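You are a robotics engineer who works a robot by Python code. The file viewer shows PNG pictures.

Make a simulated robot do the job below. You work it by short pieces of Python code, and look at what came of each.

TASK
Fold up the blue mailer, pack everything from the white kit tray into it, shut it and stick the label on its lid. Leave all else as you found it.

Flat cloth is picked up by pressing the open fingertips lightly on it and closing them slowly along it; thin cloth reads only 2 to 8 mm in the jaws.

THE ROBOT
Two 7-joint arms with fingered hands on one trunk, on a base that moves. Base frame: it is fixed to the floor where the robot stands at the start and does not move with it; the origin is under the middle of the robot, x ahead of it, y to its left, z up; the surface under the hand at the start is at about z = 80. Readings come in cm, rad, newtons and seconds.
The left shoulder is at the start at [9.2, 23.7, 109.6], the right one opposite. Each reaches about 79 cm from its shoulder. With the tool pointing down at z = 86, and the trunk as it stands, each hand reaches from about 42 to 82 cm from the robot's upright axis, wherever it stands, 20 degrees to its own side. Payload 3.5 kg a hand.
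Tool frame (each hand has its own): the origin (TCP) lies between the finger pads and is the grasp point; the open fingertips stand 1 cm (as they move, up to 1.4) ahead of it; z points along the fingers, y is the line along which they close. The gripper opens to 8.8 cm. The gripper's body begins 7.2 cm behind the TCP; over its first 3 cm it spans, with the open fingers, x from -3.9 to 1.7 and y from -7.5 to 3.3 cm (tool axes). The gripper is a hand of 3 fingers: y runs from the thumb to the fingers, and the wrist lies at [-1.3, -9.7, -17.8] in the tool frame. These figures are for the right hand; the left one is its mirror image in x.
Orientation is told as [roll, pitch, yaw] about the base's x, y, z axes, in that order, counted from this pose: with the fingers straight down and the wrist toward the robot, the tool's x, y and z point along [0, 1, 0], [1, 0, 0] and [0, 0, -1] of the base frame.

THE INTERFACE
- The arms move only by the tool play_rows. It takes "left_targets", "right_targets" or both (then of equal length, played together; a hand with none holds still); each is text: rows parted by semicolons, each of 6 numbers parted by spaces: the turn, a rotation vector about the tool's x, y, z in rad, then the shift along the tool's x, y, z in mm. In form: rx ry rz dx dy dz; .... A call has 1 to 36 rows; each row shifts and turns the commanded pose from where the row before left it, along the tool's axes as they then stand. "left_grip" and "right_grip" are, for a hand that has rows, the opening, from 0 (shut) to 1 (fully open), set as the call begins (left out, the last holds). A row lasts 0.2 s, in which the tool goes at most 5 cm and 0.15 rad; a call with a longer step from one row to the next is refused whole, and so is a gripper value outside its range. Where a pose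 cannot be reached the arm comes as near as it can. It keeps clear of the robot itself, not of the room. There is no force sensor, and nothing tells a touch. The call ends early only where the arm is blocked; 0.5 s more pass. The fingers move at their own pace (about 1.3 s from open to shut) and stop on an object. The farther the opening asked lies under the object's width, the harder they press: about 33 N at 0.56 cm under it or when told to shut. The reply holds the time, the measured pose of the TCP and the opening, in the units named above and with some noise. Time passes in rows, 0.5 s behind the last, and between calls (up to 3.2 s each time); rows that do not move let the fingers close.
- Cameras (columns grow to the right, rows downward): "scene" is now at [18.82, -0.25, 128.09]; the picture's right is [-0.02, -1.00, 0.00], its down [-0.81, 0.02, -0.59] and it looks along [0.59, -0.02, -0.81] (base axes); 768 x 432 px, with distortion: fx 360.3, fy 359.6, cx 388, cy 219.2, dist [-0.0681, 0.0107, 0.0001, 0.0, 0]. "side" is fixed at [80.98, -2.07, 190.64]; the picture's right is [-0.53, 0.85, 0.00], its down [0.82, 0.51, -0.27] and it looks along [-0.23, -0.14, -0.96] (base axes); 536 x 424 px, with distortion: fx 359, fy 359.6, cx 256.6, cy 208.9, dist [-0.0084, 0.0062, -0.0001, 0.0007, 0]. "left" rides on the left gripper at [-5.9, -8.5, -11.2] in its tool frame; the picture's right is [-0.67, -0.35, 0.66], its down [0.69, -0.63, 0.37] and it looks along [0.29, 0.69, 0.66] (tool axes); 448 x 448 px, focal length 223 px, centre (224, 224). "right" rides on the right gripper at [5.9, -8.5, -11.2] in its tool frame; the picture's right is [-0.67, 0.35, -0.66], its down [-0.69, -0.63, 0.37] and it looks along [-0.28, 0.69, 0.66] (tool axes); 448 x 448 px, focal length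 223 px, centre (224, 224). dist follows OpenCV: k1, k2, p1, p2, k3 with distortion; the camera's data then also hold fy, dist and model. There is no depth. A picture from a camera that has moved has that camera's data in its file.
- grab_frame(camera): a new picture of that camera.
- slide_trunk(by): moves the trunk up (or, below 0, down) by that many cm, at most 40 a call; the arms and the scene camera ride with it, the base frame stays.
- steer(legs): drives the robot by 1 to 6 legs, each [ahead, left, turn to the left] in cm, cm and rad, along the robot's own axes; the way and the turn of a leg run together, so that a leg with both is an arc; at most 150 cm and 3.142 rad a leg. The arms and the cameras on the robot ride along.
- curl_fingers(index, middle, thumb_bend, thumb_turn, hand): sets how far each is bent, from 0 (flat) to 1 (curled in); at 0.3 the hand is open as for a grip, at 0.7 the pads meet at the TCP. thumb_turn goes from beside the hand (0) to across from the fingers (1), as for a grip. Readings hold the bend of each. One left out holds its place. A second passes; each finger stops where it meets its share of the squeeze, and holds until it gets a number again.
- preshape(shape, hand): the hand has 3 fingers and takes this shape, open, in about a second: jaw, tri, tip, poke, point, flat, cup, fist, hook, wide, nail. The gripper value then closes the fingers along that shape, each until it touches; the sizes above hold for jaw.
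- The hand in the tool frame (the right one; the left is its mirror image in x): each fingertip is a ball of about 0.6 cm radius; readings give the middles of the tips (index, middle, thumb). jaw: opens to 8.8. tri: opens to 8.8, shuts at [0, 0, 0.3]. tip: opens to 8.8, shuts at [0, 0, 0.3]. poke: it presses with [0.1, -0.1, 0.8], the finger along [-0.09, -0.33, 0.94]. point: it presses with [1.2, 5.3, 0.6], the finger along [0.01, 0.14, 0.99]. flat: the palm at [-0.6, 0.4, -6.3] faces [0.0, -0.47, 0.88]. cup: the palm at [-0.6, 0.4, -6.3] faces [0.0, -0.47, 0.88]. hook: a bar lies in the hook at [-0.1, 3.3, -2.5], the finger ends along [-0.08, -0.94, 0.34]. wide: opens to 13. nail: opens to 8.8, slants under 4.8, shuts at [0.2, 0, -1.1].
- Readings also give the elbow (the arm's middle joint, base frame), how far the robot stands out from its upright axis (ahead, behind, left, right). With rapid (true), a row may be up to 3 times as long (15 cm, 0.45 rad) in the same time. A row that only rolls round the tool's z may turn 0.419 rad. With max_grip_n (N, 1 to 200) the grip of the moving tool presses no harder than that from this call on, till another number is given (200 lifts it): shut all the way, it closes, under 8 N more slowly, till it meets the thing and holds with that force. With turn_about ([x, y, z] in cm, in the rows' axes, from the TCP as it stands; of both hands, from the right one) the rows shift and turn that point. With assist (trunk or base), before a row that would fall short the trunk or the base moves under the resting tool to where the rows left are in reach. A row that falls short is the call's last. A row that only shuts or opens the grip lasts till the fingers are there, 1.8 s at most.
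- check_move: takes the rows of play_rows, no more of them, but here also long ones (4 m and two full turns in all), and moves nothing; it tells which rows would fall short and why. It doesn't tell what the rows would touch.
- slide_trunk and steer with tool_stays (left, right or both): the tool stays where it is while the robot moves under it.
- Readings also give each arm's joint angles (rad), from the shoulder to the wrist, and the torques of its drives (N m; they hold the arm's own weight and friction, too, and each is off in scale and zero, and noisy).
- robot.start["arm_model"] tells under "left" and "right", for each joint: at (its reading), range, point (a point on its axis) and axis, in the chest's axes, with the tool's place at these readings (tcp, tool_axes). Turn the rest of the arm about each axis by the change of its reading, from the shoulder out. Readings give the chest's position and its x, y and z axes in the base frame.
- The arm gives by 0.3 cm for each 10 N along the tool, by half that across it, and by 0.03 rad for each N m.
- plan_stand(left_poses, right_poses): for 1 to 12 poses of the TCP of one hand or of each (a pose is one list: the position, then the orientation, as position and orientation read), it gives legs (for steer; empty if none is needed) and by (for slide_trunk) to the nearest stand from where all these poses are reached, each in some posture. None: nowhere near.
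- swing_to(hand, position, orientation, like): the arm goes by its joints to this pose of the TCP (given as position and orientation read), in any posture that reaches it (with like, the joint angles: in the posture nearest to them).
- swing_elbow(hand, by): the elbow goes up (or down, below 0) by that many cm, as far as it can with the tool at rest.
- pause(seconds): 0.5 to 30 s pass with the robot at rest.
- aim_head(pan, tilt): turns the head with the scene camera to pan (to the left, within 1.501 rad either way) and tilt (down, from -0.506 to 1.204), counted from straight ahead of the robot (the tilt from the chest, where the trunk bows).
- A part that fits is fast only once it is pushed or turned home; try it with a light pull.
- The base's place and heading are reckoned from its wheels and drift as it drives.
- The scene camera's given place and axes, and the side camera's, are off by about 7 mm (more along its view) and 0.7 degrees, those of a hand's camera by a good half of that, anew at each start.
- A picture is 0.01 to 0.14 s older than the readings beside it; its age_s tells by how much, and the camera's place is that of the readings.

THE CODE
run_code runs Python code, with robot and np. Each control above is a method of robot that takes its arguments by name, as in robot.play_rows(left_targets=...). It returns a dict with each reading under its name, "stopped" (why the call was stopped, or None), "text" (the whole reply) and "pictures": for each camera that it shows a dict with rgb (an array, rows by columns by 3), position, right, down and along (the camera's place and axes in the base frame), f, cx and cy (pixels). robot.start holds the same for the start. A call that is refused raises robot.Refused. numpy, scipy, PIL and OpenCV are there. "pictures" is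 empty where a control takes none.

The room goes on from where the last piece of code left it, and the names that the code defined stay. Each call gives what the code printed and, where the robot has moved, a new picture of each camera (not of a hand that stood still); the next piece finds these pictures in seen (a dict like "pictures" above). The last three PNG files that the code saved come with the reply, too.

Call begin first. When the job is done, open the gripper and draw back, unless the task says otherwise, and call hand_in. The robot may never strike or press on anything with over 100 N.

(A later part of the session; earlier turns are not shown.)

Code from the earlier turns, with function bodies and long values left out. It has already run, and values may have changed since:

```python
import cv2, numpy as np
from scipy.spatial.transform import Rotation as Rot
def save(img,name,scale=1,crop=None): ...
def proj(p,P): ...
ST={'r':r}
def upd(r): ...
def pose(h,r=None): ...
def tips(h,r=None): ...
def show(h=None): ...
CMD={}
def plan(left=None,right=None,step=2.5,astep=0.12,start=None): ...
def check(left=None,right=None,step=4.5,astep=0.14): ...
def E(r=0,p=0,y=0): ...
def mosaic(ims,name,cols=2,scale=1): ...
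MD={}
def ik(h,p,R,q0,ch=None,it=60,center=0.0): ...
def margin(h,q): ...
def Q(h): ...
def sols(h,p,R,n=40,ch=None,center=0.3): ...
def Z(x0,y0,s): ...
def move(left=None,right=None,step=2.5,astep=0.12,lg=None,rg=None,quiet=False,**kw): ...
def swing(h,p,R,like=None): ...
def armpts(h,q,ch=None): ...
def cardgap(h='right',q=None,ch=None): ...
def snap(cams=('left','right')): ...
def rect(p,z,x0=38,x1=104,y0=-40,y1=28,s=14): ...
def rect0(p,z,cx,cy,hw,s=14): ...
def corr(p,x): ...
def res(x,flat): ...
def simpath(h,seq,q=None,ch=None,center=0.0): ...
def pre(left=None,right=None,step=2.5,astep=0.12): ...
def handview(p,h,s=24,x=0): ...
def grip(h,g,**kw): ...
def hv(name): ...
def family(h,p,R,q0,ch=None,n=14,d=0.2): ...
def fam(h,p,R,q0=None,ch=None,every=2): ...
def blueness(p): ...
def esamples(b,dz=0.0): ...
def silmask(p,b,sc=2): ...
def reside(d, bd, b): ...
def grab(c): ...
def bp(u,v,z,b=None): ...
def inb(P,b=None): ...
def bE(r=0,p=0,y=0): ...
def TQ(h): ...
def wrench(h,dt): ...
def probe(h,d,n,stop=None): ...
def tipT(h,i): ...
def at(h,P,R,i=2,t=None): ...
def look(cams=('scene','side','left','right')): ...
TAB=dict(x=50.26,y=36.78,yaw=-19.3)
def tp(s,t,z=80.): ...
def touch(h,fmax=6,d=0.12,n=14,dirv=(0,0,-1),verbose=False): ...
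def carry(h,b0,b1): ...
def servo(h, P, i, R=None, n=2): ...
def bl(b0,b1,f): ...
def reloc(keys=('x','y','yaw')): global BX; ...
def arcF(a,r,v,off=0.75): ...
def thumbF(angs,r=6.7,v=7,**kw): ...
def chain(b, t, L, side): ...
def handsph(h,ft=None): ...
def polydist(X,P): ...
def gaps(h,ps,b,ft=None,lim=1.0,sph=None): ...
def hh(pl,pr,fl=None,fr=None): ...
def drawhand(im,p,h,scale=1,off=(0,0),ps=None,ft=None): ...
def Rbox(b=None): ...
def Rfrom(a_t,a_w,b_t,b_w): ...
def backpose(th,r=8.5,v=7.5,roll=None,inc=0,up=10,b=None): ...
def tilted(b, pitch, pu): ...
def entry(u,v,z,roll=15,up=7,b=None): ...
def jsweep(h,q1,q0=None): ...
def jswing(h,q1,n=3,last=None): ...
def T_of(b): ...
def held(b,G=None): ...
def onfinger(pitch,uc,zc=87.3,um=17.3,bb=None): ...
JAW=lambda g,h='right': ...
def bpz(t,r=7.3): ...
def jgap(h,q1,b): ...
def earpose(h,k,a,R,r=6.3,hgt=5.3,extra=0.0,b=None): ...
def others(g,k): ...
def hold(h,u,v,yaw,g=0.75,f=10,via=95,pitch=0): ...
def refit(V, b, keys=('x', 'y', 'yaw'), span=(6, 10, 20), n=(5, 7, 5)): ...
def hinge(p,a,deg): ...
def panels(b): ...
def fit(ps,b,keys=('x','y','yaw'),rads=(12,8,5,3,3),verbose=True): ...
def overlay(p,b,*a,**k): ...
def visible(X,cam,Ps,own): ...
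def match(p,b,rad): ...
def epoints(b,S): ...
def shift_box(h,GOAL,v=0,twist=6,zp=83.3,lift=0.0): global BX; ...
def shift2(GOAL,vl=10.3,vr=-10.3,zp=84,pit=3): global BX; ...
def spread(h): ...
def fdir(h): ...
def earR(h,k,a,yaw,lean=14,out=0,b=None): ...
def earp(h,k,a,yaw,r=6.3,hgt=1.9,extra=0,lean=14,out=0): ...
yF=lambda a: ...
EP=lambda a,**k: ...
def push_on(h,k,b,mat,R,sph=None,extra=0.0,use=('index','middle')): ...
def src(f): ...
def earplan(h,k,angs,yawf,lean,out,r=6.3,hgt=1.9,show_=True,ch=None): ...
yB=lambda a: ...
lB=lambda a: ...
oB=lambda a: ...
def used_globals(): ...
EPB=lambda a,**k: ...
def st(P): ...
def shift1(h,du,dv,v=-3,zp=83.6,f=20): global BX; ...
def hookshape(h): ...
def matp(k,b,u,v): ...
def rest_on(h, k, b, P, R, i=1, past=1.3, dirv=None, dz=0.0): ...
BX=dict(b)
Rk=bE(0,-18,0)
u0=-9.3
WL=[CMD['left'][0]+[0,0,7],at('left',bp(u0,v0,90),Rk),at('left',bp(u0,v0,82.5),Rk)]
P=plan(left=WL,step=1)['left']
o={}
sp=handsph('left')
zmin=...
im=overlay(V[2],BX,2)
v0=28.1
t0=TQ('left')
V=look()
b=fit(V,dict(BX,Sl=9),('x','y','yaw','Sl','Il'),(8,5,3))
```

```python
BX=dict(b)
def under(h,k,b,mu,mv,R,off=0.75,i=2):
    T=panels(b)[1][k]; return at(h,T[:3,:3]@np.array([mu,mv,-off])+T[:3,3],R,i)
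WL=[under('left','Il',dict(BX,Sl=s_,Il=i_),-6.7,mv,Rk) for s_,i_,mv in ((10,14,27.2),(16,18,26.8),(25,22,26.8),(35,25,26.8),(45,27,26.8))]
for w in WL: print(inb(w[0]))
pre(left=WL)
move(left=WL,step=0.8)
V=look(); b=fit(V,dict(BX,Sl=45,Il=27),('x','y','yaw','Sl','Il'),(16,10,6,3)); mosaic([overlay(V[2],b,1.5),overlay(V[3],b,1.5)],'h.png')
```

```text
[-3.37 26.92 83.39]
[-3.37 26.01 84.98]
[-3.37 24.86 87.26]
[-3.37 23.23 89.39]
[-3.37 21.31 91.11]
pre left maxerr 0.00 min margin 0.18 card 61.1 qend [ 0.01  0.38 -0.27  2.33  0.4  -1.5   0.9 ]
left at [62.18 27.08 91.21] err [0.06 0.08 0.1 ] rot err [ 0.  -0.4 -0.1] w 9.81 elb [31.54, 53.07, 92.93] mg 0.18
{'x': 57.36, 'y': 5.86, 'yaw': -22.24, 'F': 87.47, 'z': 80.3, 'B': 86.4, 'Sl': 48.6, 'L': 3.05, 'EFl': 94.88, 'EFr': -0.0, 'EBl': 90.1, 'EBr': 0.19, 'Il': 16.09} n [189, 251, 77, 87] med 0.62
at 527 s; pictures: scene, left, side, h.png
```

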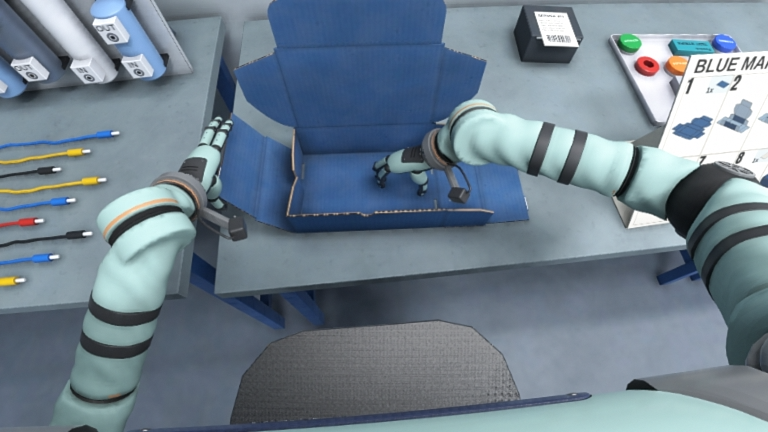

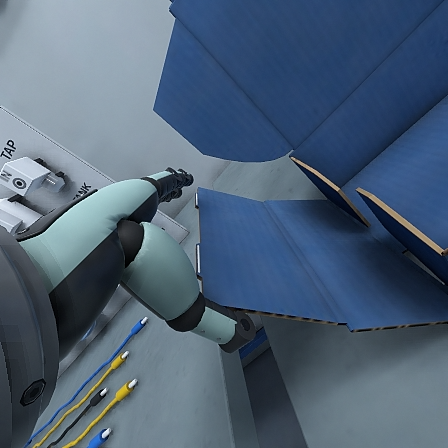

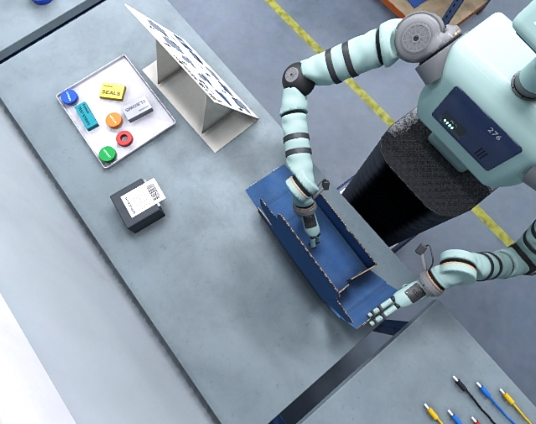

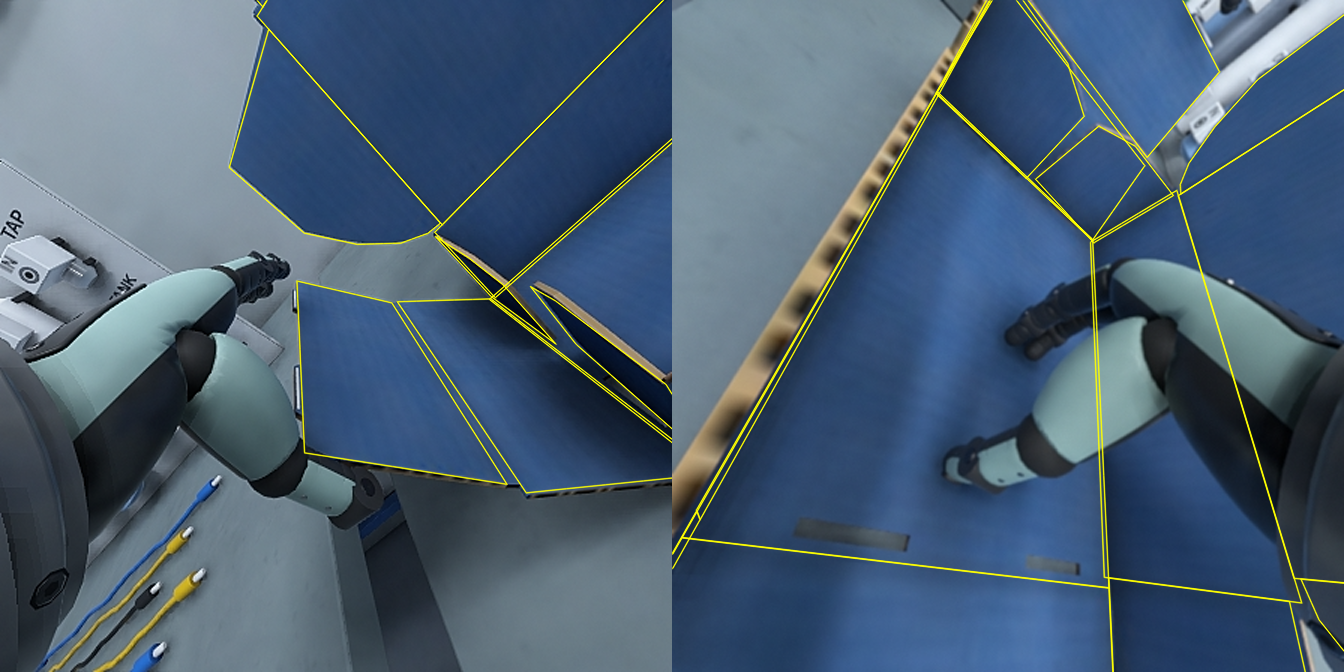

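```python
BX=dict(b)
ST_=[(55,17,-12,-6.5),(64,17,-28,-6),(73,17,-42,-5),(82,17,-55,-4),(89,20,-65,-3),(90,35,-70,-3)]
WL=[]
for s_,i_,y_,u_ in ST_:
    bb=dict(BX,Sl=s_,Il=i_); w=under('left','Il',bb,u_,26.8,bE(0,-20,y_)); WL.append(w); print(s_,i_,inb(w[0]),gaps('left',w,bb,lim=1.2),hh(w,pose('right')))
pre(left=WL)
```

```text
55 17 [-3.27 19.35 92.07] {'thumb/Il': 0.0, 'thumbtip/Il': 0.1} (21.4, 'indextip', 'middle')
64 17 [-3.11 16.55 93.04] {'thumb/Il': 0.2, 'thumbtip/Il': 0.1} (17.7, 'indextip', 'index')
73 17 [-2.6  13.84 93.7 ] {'thumb/Il': 0.4, 'thumbtip/Il': 0.0} (14.7, 'indextip', 'index')
82 17 [-2.18 11.22 94.03] {'thumb/Il': 0.5, 'thumbtip/Il': 0.0} (12.3, 'indextip', 'palm')
89 20 [-1.69  8.97 94.  ] {'thumb/Il': 0.6, 'thumbtip/Il': 0.1} (10.5, 'indextip', 'palm')
90 35 [-1.97  7.23 93.5 ] {'thumb/Il': 0.6, 'thumbtip/Il': 0.0} (8.9, 'middletip', 'palm')
pre left maxerr 0.00 min margin 0.18 card 52.3 qend [ 0.55  0.76 -0.6   1.95  1.61 -1.03 -0.2 ]
at 527 s; pictures: none, as the robot has not moved
```

```python
move(left=WL[:5],step=0.9,astep=0.07)
V=look(); b=fit(V,dict(BX,Sl=89,Il=20),('x','y','yaw','Sl','Il'),(16,10,6,3)); mosaic([overlay(V[2],b,1.5),overlay(V[3],b,1.5)],'h.png')
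```

```text
left at [59.18 14.84 94.09] err [-0.01  0.04  0.09] rot err [-0.  -0.3  0.1] w 9.81 elb [47.9, 55.55, 102.35] mg 0.52
{'x': 57.44, 'y': 5.85, 'yaw': -22.75, 'F': 87.47, 'z': 80.3, 'B': 86.4, 'Sl': 94.88, 'L': 3.05, 'EFl': 94.88, 'EFr': -0.0, 'EBl': 90.1, 'EBr': 0.19, 'Il': 10.53} n [206, 249, 182, 53] med 0.85
at 531 s; pictures: scene, left, side, h.png
```

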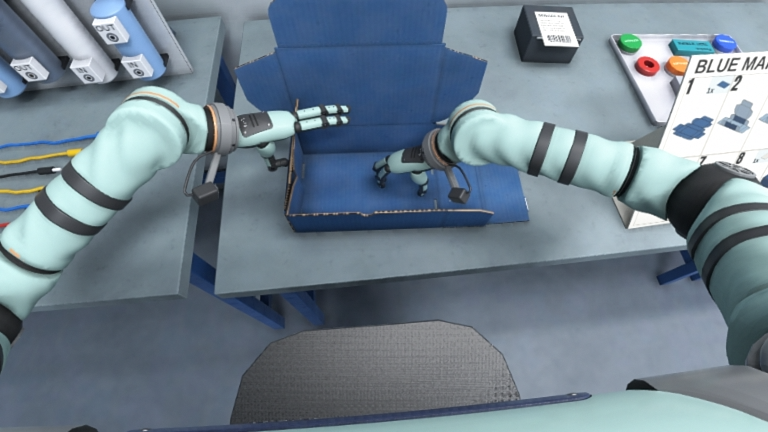

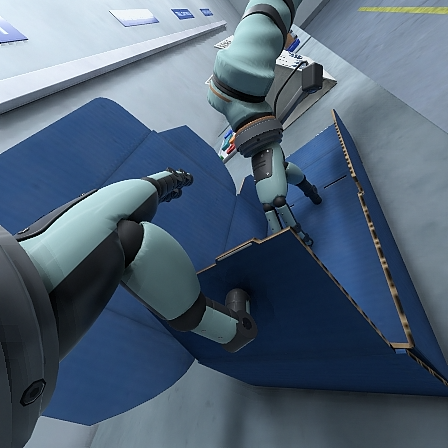

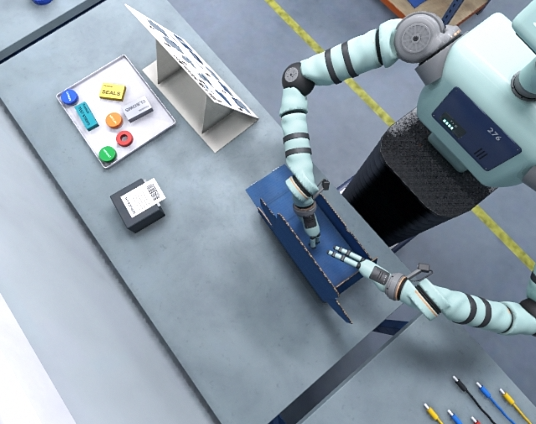

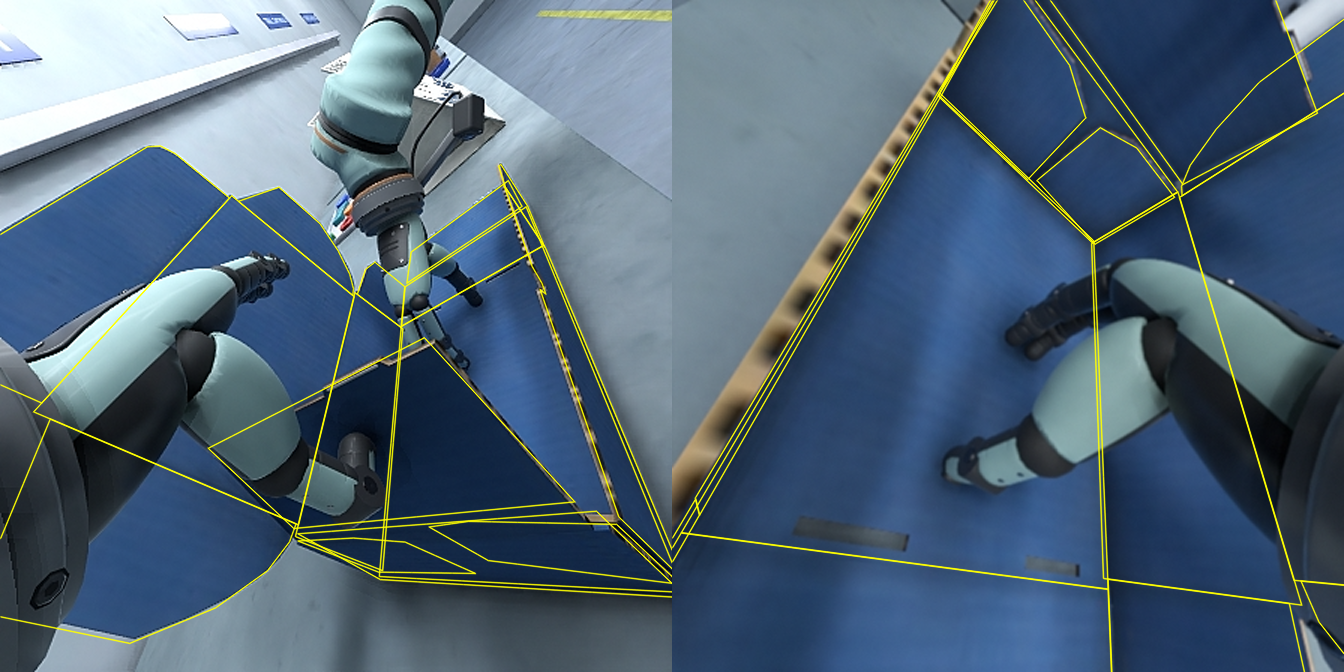

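```python
BX=dict(b,Sl=91,Il=18)
WL=[]
for i_,y_,u_,p_ in ((30,-70,-3,-20),(42,-74,-3,-20),(54,-78,-3,-20),(66,-80,-3,-20)):
    bb=dict(BX,Il=i_); w=under('left','Il',bb,u_,26.8,bE(0,p_,y_)); WL.append(w); print(i_,inb(w[0]),gaps('left',w,bb,lim=1.2),hh(w,pose('right')))
pre(left=WL)
move(left=WL,step=0.7,astep=0.07)
V=look(); b=fit(V,dict(BX,Sl=91,Il=66),('x','y','yaw','Sl','Il'),(10,6,3)); mosaic([overlay(V[2],b,1.5),overlay(V[3],b,1.5)],'h.png')
```

```text
30 [-1.87  7.48 93.69] {'thumb/Il': 0.6, 'thumbtip/Il': 0.0} (9.2, 'middletip', 'palm')
42 [-2.09  6.37 93.13] {'thumb/Il': 0.6, 'thumbtip/Il': 0.1} (8.0, 'middletip', 'flange')
54 [-2.32  5.41 92.37] {'thumb/Il': 0.5, 'thumbtip/Il': 0.0} (6.6, 'middletip', 'flange')
66 [-2.43  4.66 91.44] {'thumb/Il': 0.4, 'thumbtip/Il': 0.0} (5.5, 'middletip', 'flange')
pre left maxerr 0.00 min margin 0.58 card 49.9 qend [ 0.61  0.67 -0.66  1.8   1.78 -1.1  -0.43]
left at [57.   11.21 91.56] err [0.   0.12 0.12] rot err [ 0.  -0.2 -0.1] w 9.8 elb [49.88, 51.48, 101.67] mg 0.69
{'x': 57.38, 'y': 5.75, 'yaw': -22.52, 'F': 87.47, 'z': 80.3, 'B': 86.4, 'Sl': 88.35, 'L': 3.05, 'EFl': 94.88, 'EFr': -0.0, 'EBl': 90.1, 'EBr': 0.19, 'Il': 66.48} n [178, 250, 115, 66] med 0.74
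at 533 s; pictures: scene, left, side, h.png
```

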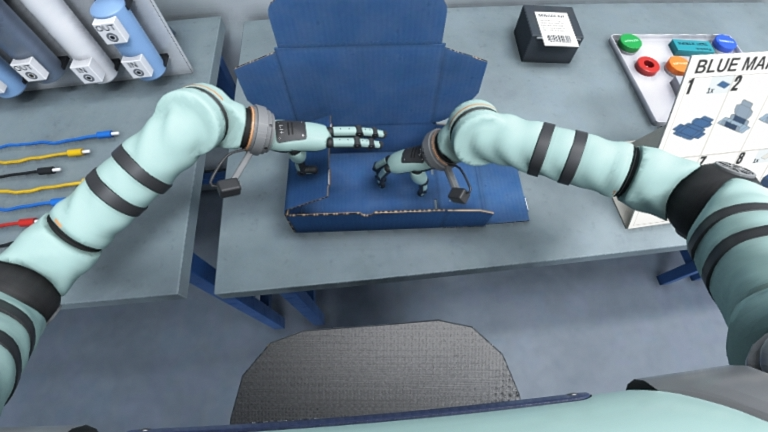

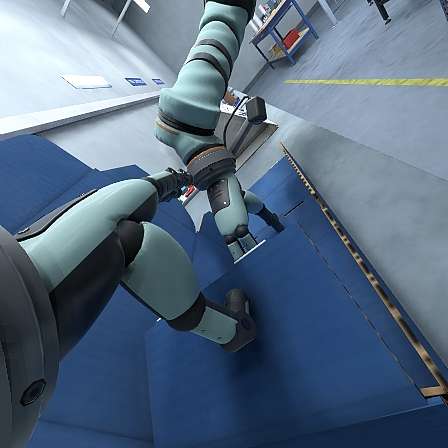

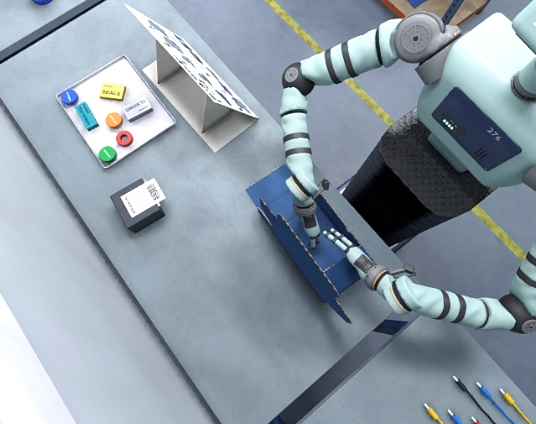

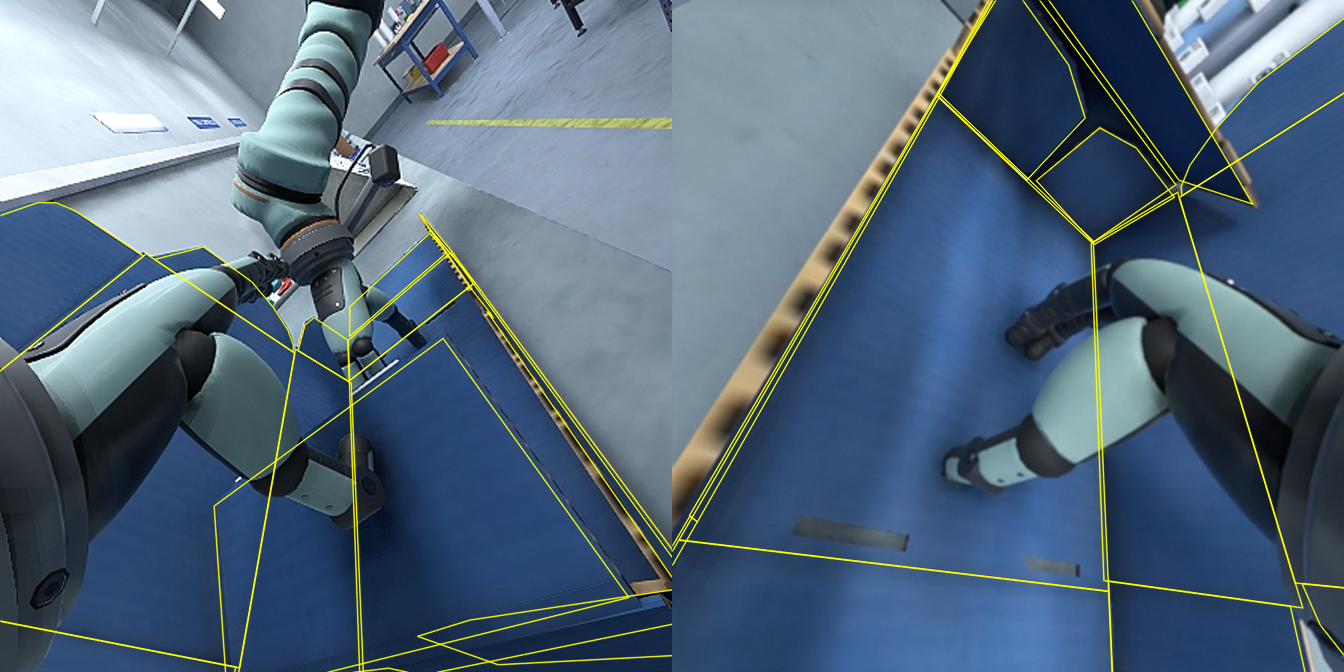

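```python
BX=dict(b,Sl=90)
WL=[under('left','Il',dict(BX,Sl=s_,Il=i_),-2.5,26.8,bE(0,-20,-82)) for s_,i_ in ((88,52),(80,44),(72,38),(64,32),(56,26),(50,22))]
WL.append((WL[-1][0]+Rbox()@[0,3,0.5],WL[-1][1]))
WL.append((bp(-1,31,94),bE(0,-35,-90)))
pre(left=WL)
move(left=WL[:-1],step=0.9,astep=0.07,quiet=True)
V=look(); b=fit(V,dict(BX,Sl=60,Il=27),('x','y','yaw','Sl','Il'),(20,12,6,3)); mosaic([overlay(V[2],b,1.5),overlay(V[3],b,1.5)],'h.png')
```

```text
pre left maxerr 0.07 min margin 0.00 card 51.2 qend [ 0.53  0.92 -0.3   1.16  2.86 -1.95 -0.98]
{'x': 57.4, 'y': 5.75, 'yaw': -22.51, 'F': 87.47, 'z': 80.3, 'B': 86.4, 'Sl': 62.77, 'L': 3.05, 'EFl': 94.88, 'EFr': -0.0, 'EBl': 90.1, 'EBr': 0.19, 'Il': 25.39} n [183, 251, 184, 74] med 0.71
at 538 s; pictures: scene, left, side, h.png
```

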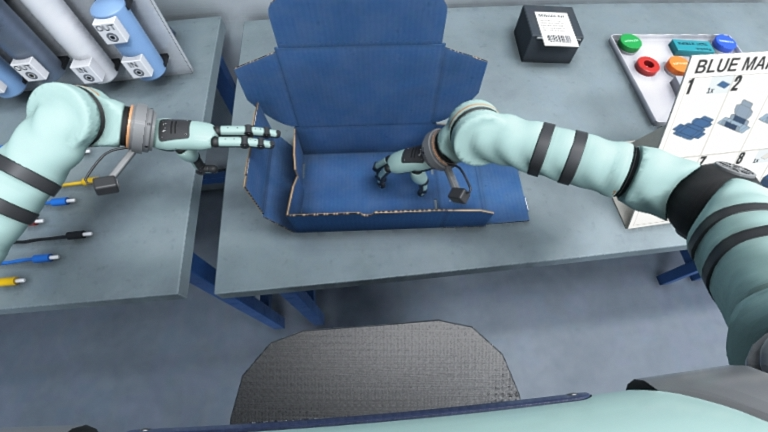

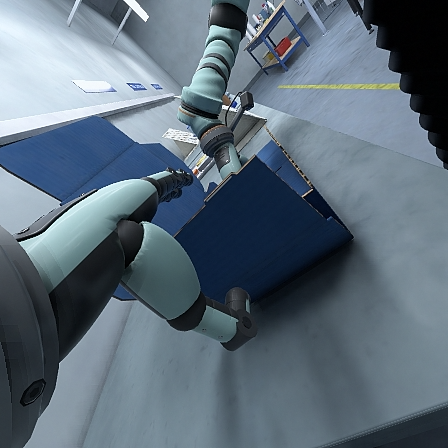

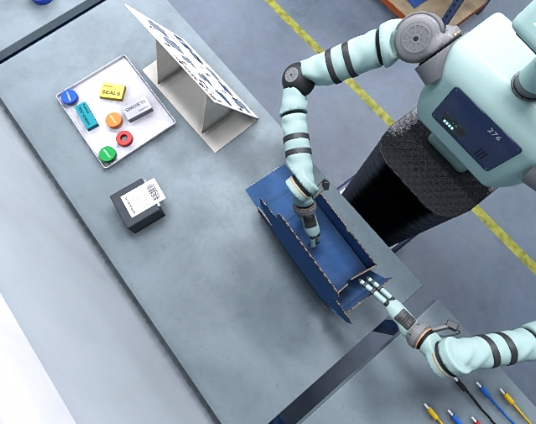

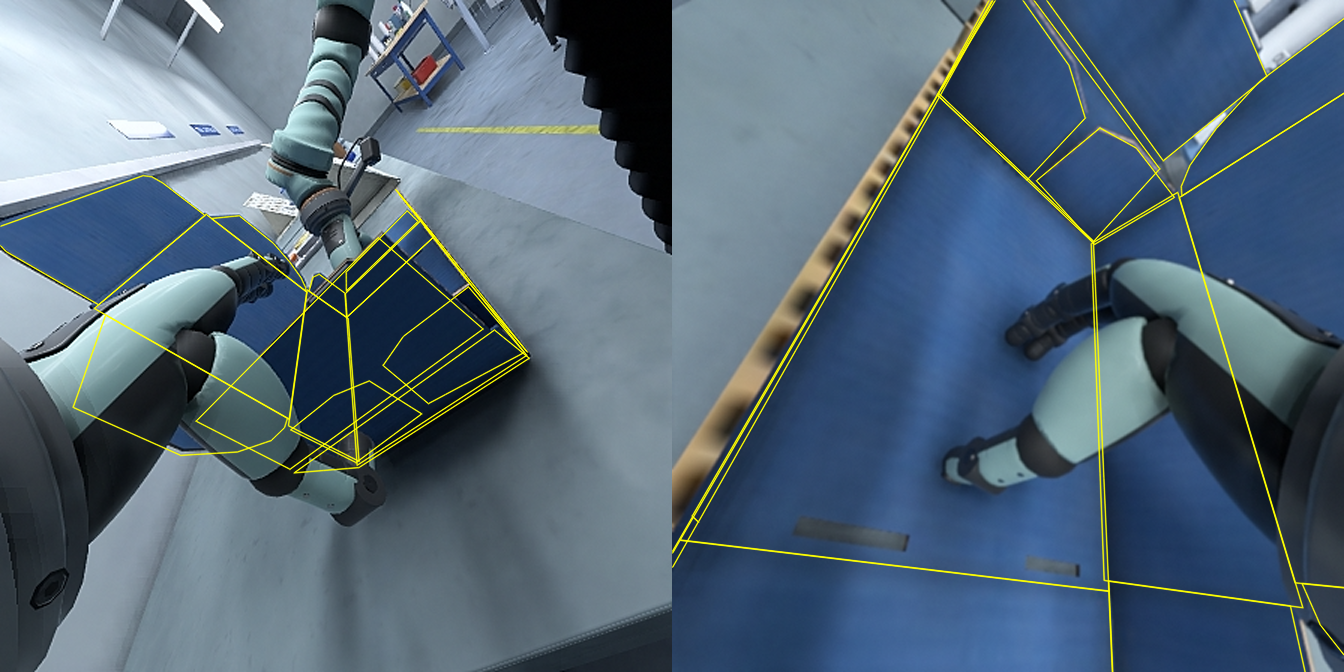

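```python
BX=dict(b)
for h in ('left',): print(MD[h]['lo'],MD[h]['hi'])
def sideR(h,pitch,roll=0,dyaw=0,b=None):
    sg=1 if h=='left' else -1
    return E(0,pitch,(b or BX)['yaw']+sg*(-90+dyaw))@Rot.from_euler('y',sg*roll,degrees=True).as_matrix()
def fpush(h,b,u,d,R,g=1.0):
    n='l' if h=='left' else 'r'; sg=1 if h=='left' else -1
    return push_on(h,'I'+n,b,(u,sg*(21.5+d)),R,sph=handsph(h,JAW(g,h)))
def pinch(h,b,u,d,roll=0,dt=None):
    n='l' if h=='left' else 'r'; sg=1 if h=='left' else -1; Ts=panels(b)[1]
    cf=Ts['I'+n][:3,:3]@[u,sg*(21.5+d),-0.72]+Ts['I'+n][:3,3]; ct=Ts['S'+n][:3,:3]@[u,sg*(20.9-(dt or d)),-0.72]+Ts['S'+n][:3,3]
    y=cf-ct; L=np.linalg.norm(y); R=sideR(h,-np.degrees(np.arcsin(y[2]/L)),roll,b=b)
    return ((cf+ct)/2-R@[0,0,0.3],R),float(np.clip((L/2-0.6)/4.4,0,1))
for roll in (0,-15,15):
    print('roll',roll,'wrist',inb(bp(0,0,0)+sideR('left',-42,roll)@[1.3,-9.7,-17.8]))
roll=0
seq=[]
for s_,i_,p_ in ((63,25,-35),(75,35,-38),(88,45,-42),(90,60,-44),(90,75,-45),(90,90,-45)):
    bb=dict(BX,Sl=s_,Il=i_); w=fpush('left',bb,-1.5,5.0,sideR('left',p_,roll)); seq.append((w,1.0,bb))
for i_ in (90,105,120,135,150,165,180):
    bb=dict(BX,Sl=90,Il=i_); w,g=pinch('left',bb,-1.5,4.7,roll); seq.append((w,g,bb))
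q=Q('left')
for w,g,bb in seq:
    q,e=ik('left',w[0]-[0.35,0,-0.1],w[1],q,None,80,0.2)
    print(bb['Sl'],bb['Il'],inb(w[0]),'g %.2f'%g,gaps('left',w,bb,JAW(g,'left'),0.7),'wrist z %.1f'%(w[0]+w[1]@[1.3,-9.7,-17.8])[2],'e %.2f mg %.2f'%(e,margin('left',q)),q)
```

```text
[-1.15 -0.4  -2.57  0.03 -2.86 -2.86 -3.  ] [2.97 2.57 2.57 2.51 2.86 2.86 3.  ]
roll 0 wrist [ 1.3  19.12  6.74]
roll -15 wrist [ 5.86 18.49  6.04]
roll 15 wrist [-3.35 18.94  6.54]
63 25 [-1.73 21.9  90.28] g 1.00 {'index/Il': 0.3, 'indextip/Il': 0.0, 'middle/Il': 0.1, 'middletip/Il': 0.0} wrist z 99.3 e 0.00 mg 0.39 [ 0.43  0.58 -0.06  1.35  2.47 -1.94 -0.82]
75 35 [-1.73 18.11 90.64] g 1.00 {'index/Il': 0.4, 'indextip/Il': 0.0, 'middle/Il': 0.3, 'middletip/Il': 0.0} wrist z 98.7 e 0.00 mg 0.45 [ 0.42  0.49 -0.04  1.4   2.41 -1.91 -0.8 ]
88 45 [-1.73 14.11 89.79] g 1.00 {'index/Il': 0.4, 'indextip/Il': 0.0, 'middle/Il': 0.4, 'middletip/Il': 0.0} wrist z 96.5 e 0.00 mg 0.50 [ 0.41  0.38 -0.04  1.38  2.36 -1.87 -0.83]
90 60 [-1.73 12.54 88.59] g 1.00 {'index/Il': 0.4, 'indextip/Il': 0.0, 'middle/Il': 0.5, 'middletip/Il': 0.0} wrist z 94.7 e 0.00 mg 0.52 [ 0.41  0.32 -0.03  1.34  2.34 -1.88 -0.88]
90 75 [-1.72 11.75 87.35] g 1.00 {'index/Il': 0.3, 'indextip/Il': 0.0, 'middle/Il': 0.5, 'middletip/Il': 0.0} wrist z 93.1 e 0.00 mg 0.54 [ 0.41  0.29 -0.02  1.29  2.33 -1.88 -0.92]
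90 90 [-1.72 11.33 86.02] g 1.00 {'index/Il': 0.2, 'indextip/Il': 0.0, 'middle/Il': 0.4, 'middletip/Il': 0.0} wrist z 91.8 e 0.00 mg 0.56 [ 0.41  0.26 -0.02  1.25  2.31 -1.89 -0.96]
90 90 [-1.5  11.01 86.63] g 0.80 {'thumb/Sl': 0.5, 'thumbtip/Sl': 0.0, 'index/Il': 0.3, 'indextip/Il': -0.0, 'middle/Il': 0.5, 'middletip/Il': 0.0} wrist z 92.4 e 0.00 mg 0.56 [ 0.42  0.26 -0.02  1.26  2.3  -1.88 -0.94]
90 105 [-1.5  10.94 86.01] g 0.71 {'thumb/Sl': 0.5, 'thumbtip/Sl': 0.0, 'index/Il': 0.3, 'indextip/Il': 0.0, 'middle/Il': 0.5, 'middletip/Il': 0.0} wrist z 94.2 e 0.00 mg 0.67 [ 0.42  0.31 -0.1   1.34  2.2  -1.79 -0.91]
90 120 [-1.5  11.04 85.4 ] g 0.61 {'thumb/Sl': 0.5, 'thumbtip/Sl': 0.0, 'index/Il': 0.3, 'indextip/Il': 0.0, 'middle/Il': 0.5, 'middletip/Il': 0.0} wrist z 96.0 e 0.00 mg 0.77 [ 0.43  0.37 -0.19  1.4   2.1  -1.71 -0.87]
90 135 [-1.5  11.28 84.83] g 0.49 {'thumb/Sl': 0.4, 'thumbtip/Sl': 0.0, 'index/Il': 0.3, 'indextip/Il': 0.0, 'middle/Il': 0.5, 'middletip/Il': 0.0} wrist z 97.6 e 0.00 mg 0.83 [ 0.46  0.43 -0.29  1.46  2.01 -1.65 -0.8 ]
90 150 [-1.5  11.66 84.36] g 0.37 {'thumb/Sl': 0.4, 'thumbtip/Sl': 0.0, 'index/Il': 0.3, 'indextip/Il': 0.0, 'middle/Il': 0.4, 'middletip/Il': 0.0} wrist z 99.0 e 0.00 mg 0.90 [ 0.5   0.5  -0.39  1.51  1.92 -1.59 -0.73]
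90 165 [-1.5  12.15 84.01] g 0.23 {'thumb/Sl': 0.3, 'thumbtip/Sl': 0.0, 'index/Il': 0.3, 'indextip/Il': 0.0, 'middle/Il': 0.4, 'middletip/Il': 0.0} wrist z 100.4 e 0.00 mg 0.96 [ 0.55  0.56 -0.5   1.55  1.85 -1.55 -0.64]
90 180 [-1.5 12.7 83.8] g 0.10 {'index/EFl': -0.2, 'indextip/EFl': -0.3, 'middle/EFl': -0.1, 'middletip/EFl': -0.5, 'indextip/Sl': 0.6, 'middletip/Sl': 0.6, 'thumb/Sl': 0.3, 'thumbtip/Sl': 0.0, 'index/Il': 0.2, 'indextip/Il': 0.0, 'middle/Il': 0.4, 'middletip/Il': 0.0, 'thumbtip/Il': 0.6} wrist z 101.6 e 0.00 mg 0.93 [ 0.62  0.62 -0.63  1.58  1.79 -1.52 -0.53]
at 538 s; pictures: none, as the robot has not moved
```

```python
w0=seq[0][0]; wpre=(w0[0]+Rbox()@[0,3.5,1.5],w0[1])
WL=[CMD['left'][0]+Rbox()@[0,5,1.0],wpre]
pre(left=WL)
print([gaps('left',w,BX,lim=2) for w in plan(left=WL,step=3)['left']])
check(left=WL+[s[0] for s in seq])
```

```text
pre left maxerr 0.00 min margin 0.12 card 67.2 qend [ 0.49  0.88 -0.37  1.31  2.74 -1.71 -1.06]
[{'index/Il': 1.6, 'indextip/Il': 1.4, 'middle/Il': 1.7, 'middletip/Il': 1.8}, {'middletip/Il': 1.7}, {'middletip/Il': 2.0}, {}, {}]
every row is in reach
left fingertips at the last pose, as now bent (base frame): [[56.9, 10.9, 86.0], [58.3, 9.4, 85.5], [62.0, 20.9, 85.0]]
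at 538 s; pictures: scene, side
```

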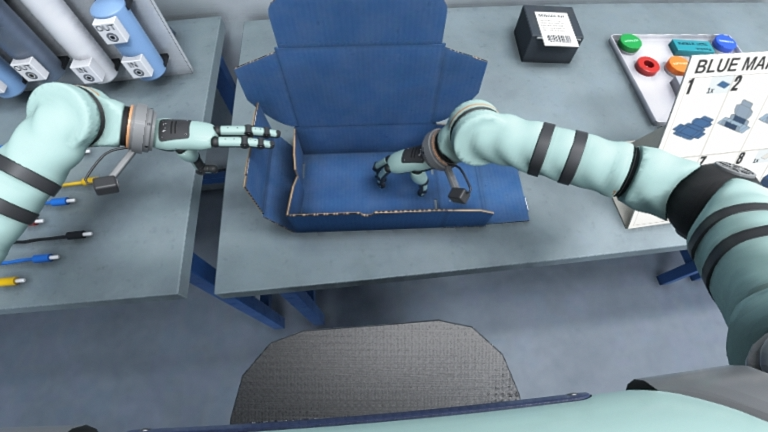

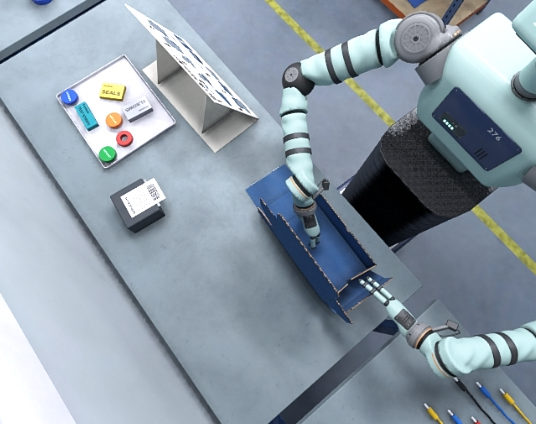

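```python
move(left=WL,step=2,astep=0.08)
upd(robot.preshape(shape='jaw',hand='left')); grip('left',1.0); upd(robot.pause(seconds=0.5)); print(ST['r']['left_fingertips'])
move(left=[s[0] for s in seq[:6]],step=0.8,astep=0.06)
V=look(); b=fit(V,dict(BX,Sl=89,Il=90),('x','y','yaw','Sl','Il'),(10,6,3)); mosaic([overlay(V[2],b,1.5),overlay(V[3],b,1.5)],'h.png'); show('left')
```

```text
left at [65.48 29.89 92.01] err [-0.05  0.02  0.23] rot err [ 0.1 -0.3  0.3] w 9.74 elb [47.73, 58.27, 104.43] mg 0.13
[[-0.5, 5.06, 0.15], [0.86, 5.12, 0.26], [0.04, -4.96, 0.13]]
left at [59.97 16.92 86.11] err [-0.18  0.04  0.09] rot err [-0.  -0.4 -0.1] w 8.26 elb [45.46, 50.05, 97.38] mg 0.32
{'x': 57.47, 'y': 5.93, 'yaw': -22.64, 'F': 87.47, 'z': 80.3, 'B': 86.4, 'Sl': 89.18, 'L': 3.05, 'EFl': 94.88, 'EFr': -0.0, 'EBl': 90.1, 'EBr': 0.19, 'Il': 85.84} n [172, 269, 69, 70] med 0.75
left pos [59.97 16.92 86.11] rpy [   0.5  -44.9 -112.9] w 8.26 jaw [0.3, 0.29, 0.34, 0.97] 
   q [0.459, 0.539, -0.412, 1.279, 2.545, -1.525, -1.204] elb [45.46, 50.05, 97.38] 
   tips [[58.21, 13.72, 89.41], [59.46, 13.04, 89.59], [61.35, 20.19, 82.43]]
t 546.7 base [15.92, 21.96, -0.36] chest [15.05, 22.17, 121.25]
at 547 s; pictures: scene, left, side, h.png
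```

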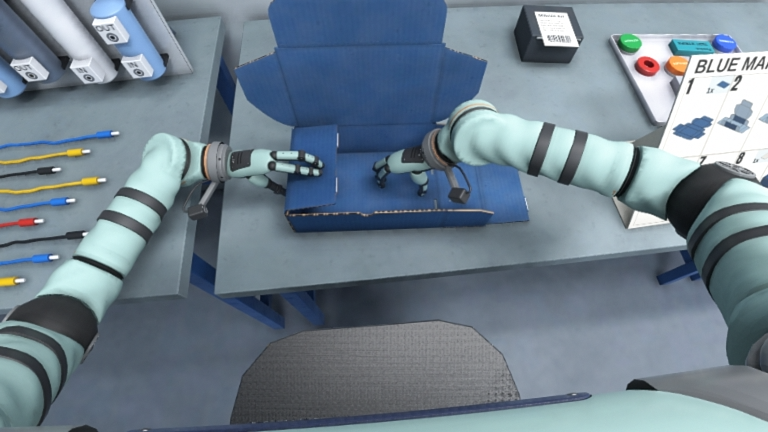

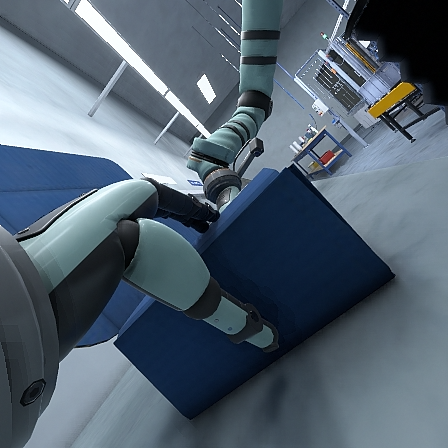

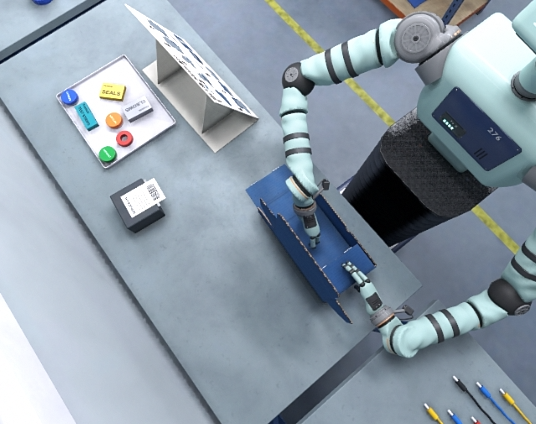

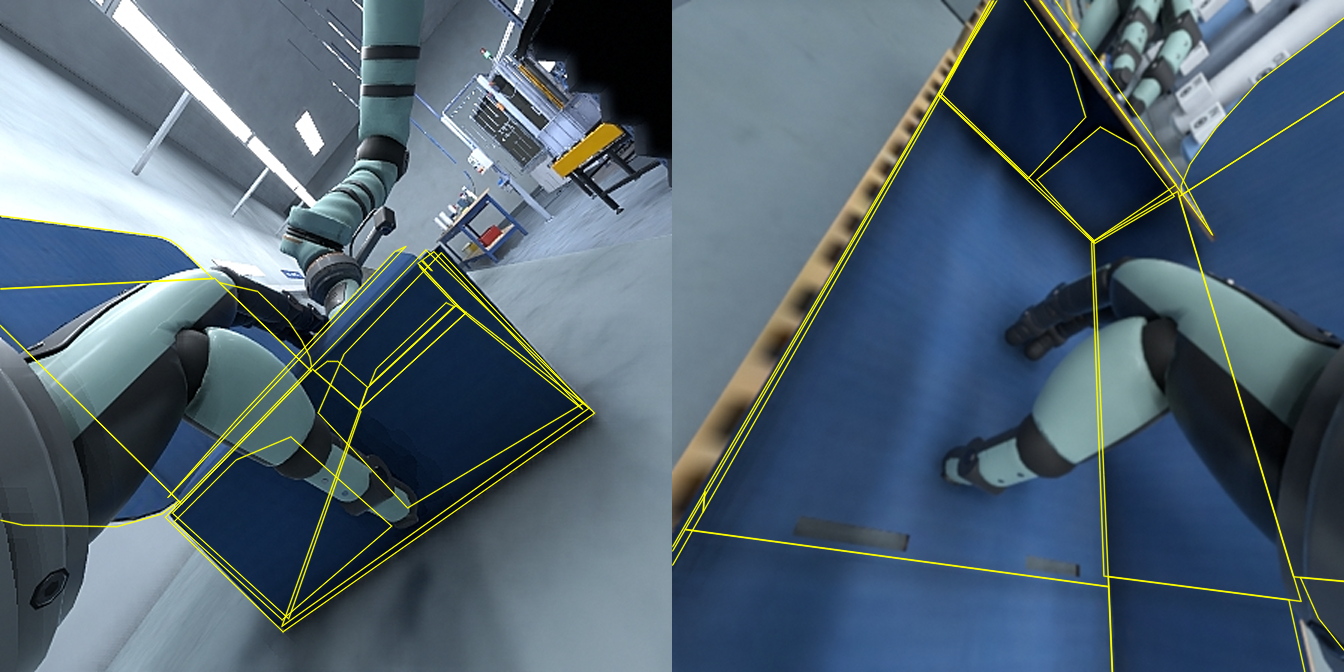

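```python
BX=dict(b,Sl=90)
def roll_in(h,angs,u=-1.5,d=4.7,f=14):
    n='l' if h=='left' else 'r'
    for i_ in angs:
        w,g=pinch(h,dict(BX,**{'S'+n:90,'I'+n:i_}),u,d)
        move(**{h:[w],('lg' if h=='left' else 'rg'):g},step=0.8,astep=0.07,quiet=True,max_grip_n=f)
        print(i_,'g %.2f want w %.2f'%(g,g*8.8),'w',ST['r'][h+'_gripper_width'],ST['r'][h+'_bend'],'err',pose(h)[0]-w[0])
roll_in('left',(92,102,112,122,132))
V=look(); b=fit(V,dict(BX,Sl=89,Il=130),('x','y','yaw','Sl','Il'),(10,6,3)); mosaic([overlay(V[2],b,1.5),overlay(V[3],b,1.5)],'h.png')
```

```text
92 g 0.79 want w 6.97 w 7.92 [0.34, 0.31, 0.35, 0.98] err [0.02 0.05 0.22]
102 g 0.73 want w 6.43 w 7.1 [0.36, 0.36, 0.41, 0.98] err [-0.   -0.02  0.31]
112 g 0.66 want w 5.85 w 6.39 [0.39, 0.39, 0.44, 0.99] err [0.05 0.15 0.22]
122 g 0.59 want w 5.22 w 5.36 [0.43, 0.42, 0.48, 1.0] err [-0.16  0.19  0.16]
132 g 0.52 want w 4.54 w 4.81 [0.46, 0.46, 0.51, 1.0] err [-0.05 -0.07  0.05]
{'x': 57.57, 'y': 5.61, 'yaw': -22.63, 'F': 87.47, 'z': 80.3, 'B': 86.4, 'Sl': 85.57, 'L': 3.05, 'EFl': 94.88, 'EFr': -0.0, 'EBl': 90.1, 'EBr': 0.19, 'Il': 134.55} n [178, 238, 77, 75] med 0.6
at 551 s; pictures: scene, left, side, h.png
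```

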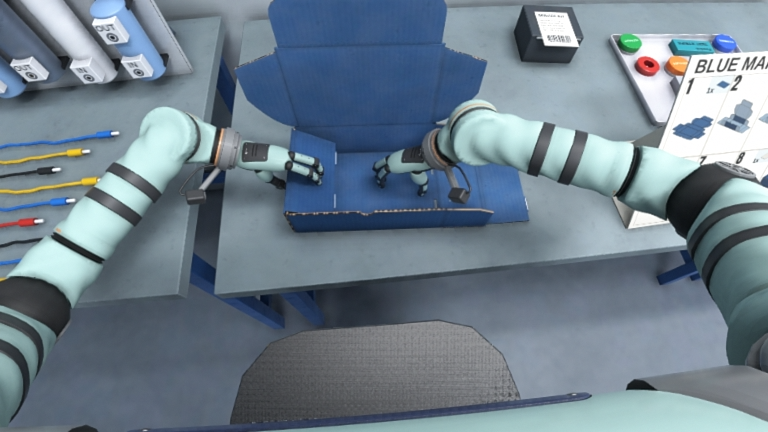

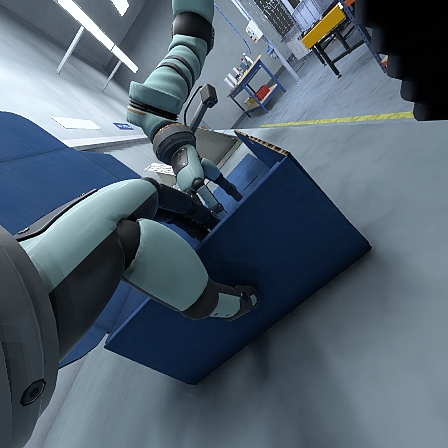

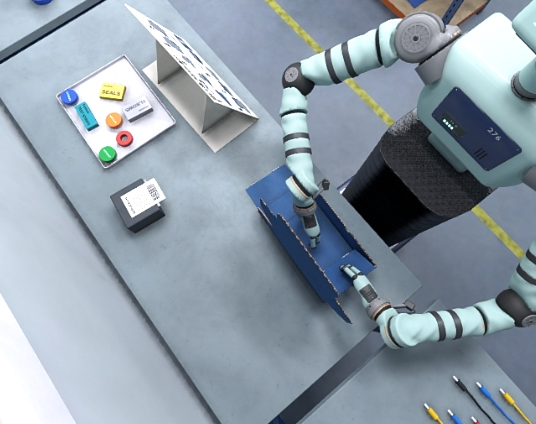

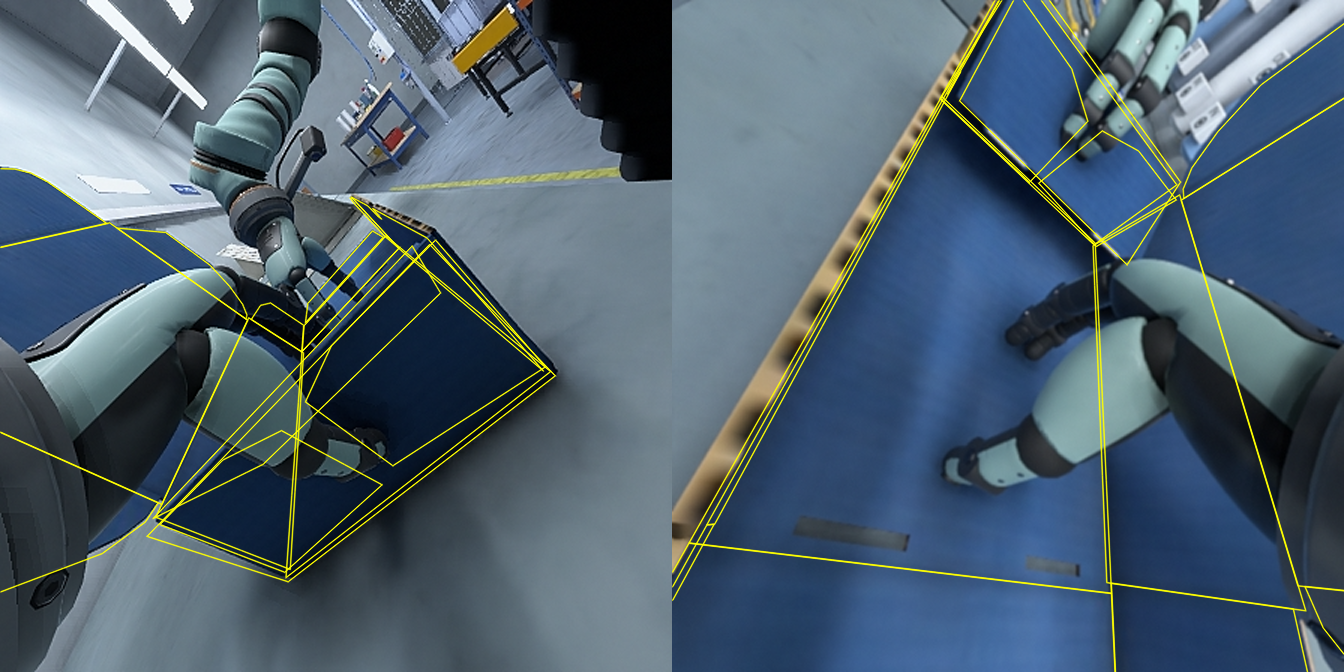

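```python
BX=dict(BX,x=(BX['x']+b['x'])/2,y=(BX['y']+b['y'])/2)
roll_in('left',(142,152,161,169))
V=look(); b=fit(V,dict(BX,Sl=90,Il=167),('x','y','yaw','Sl','Il'),(8,5,3)); save(V[3],'h.png',4,crop=(120,0,400,200)); save(V[0],'s.png',5,crop=(240,110,400,240))
```

```text
142 g 0.43 want w 3.82 w 4.37 [0.48, 0.48, 0.53, 1.0] err [-0.08 -0.03  0.21]
152 g 0.35 want w 3.07 w 3.94 [0.51, 0.5, 0.55, 1.0] err [-0.07 -0.08  0.4 ]
161 g 0.27 want w 2.37 w 3.16 [0.56, 0.55, 0.59, 1.0] err [-0.04  0.08  0.11]
169 g 0.20 want w 1.73 w 2.23 [0.61, 0.6, 0.62, 1.0] err [-0.12  0.01  0.15]
{'x': 57.6, 'y': 5.73, 'yaw': -22.95, 'F': 87.47, 'z': 80.3, 'B': 86.4, 'Sl': 87.22, 'L': 3.05, 'EFl': 94.88, 'EFr': -0.0, 'EBl': 90.1, 'EBr': 0.19, 'Il': 168.2} n [164, 239, 70, 78] med 0.54
at 555 s; pictures: scene, left, side, h.png, s.png
```

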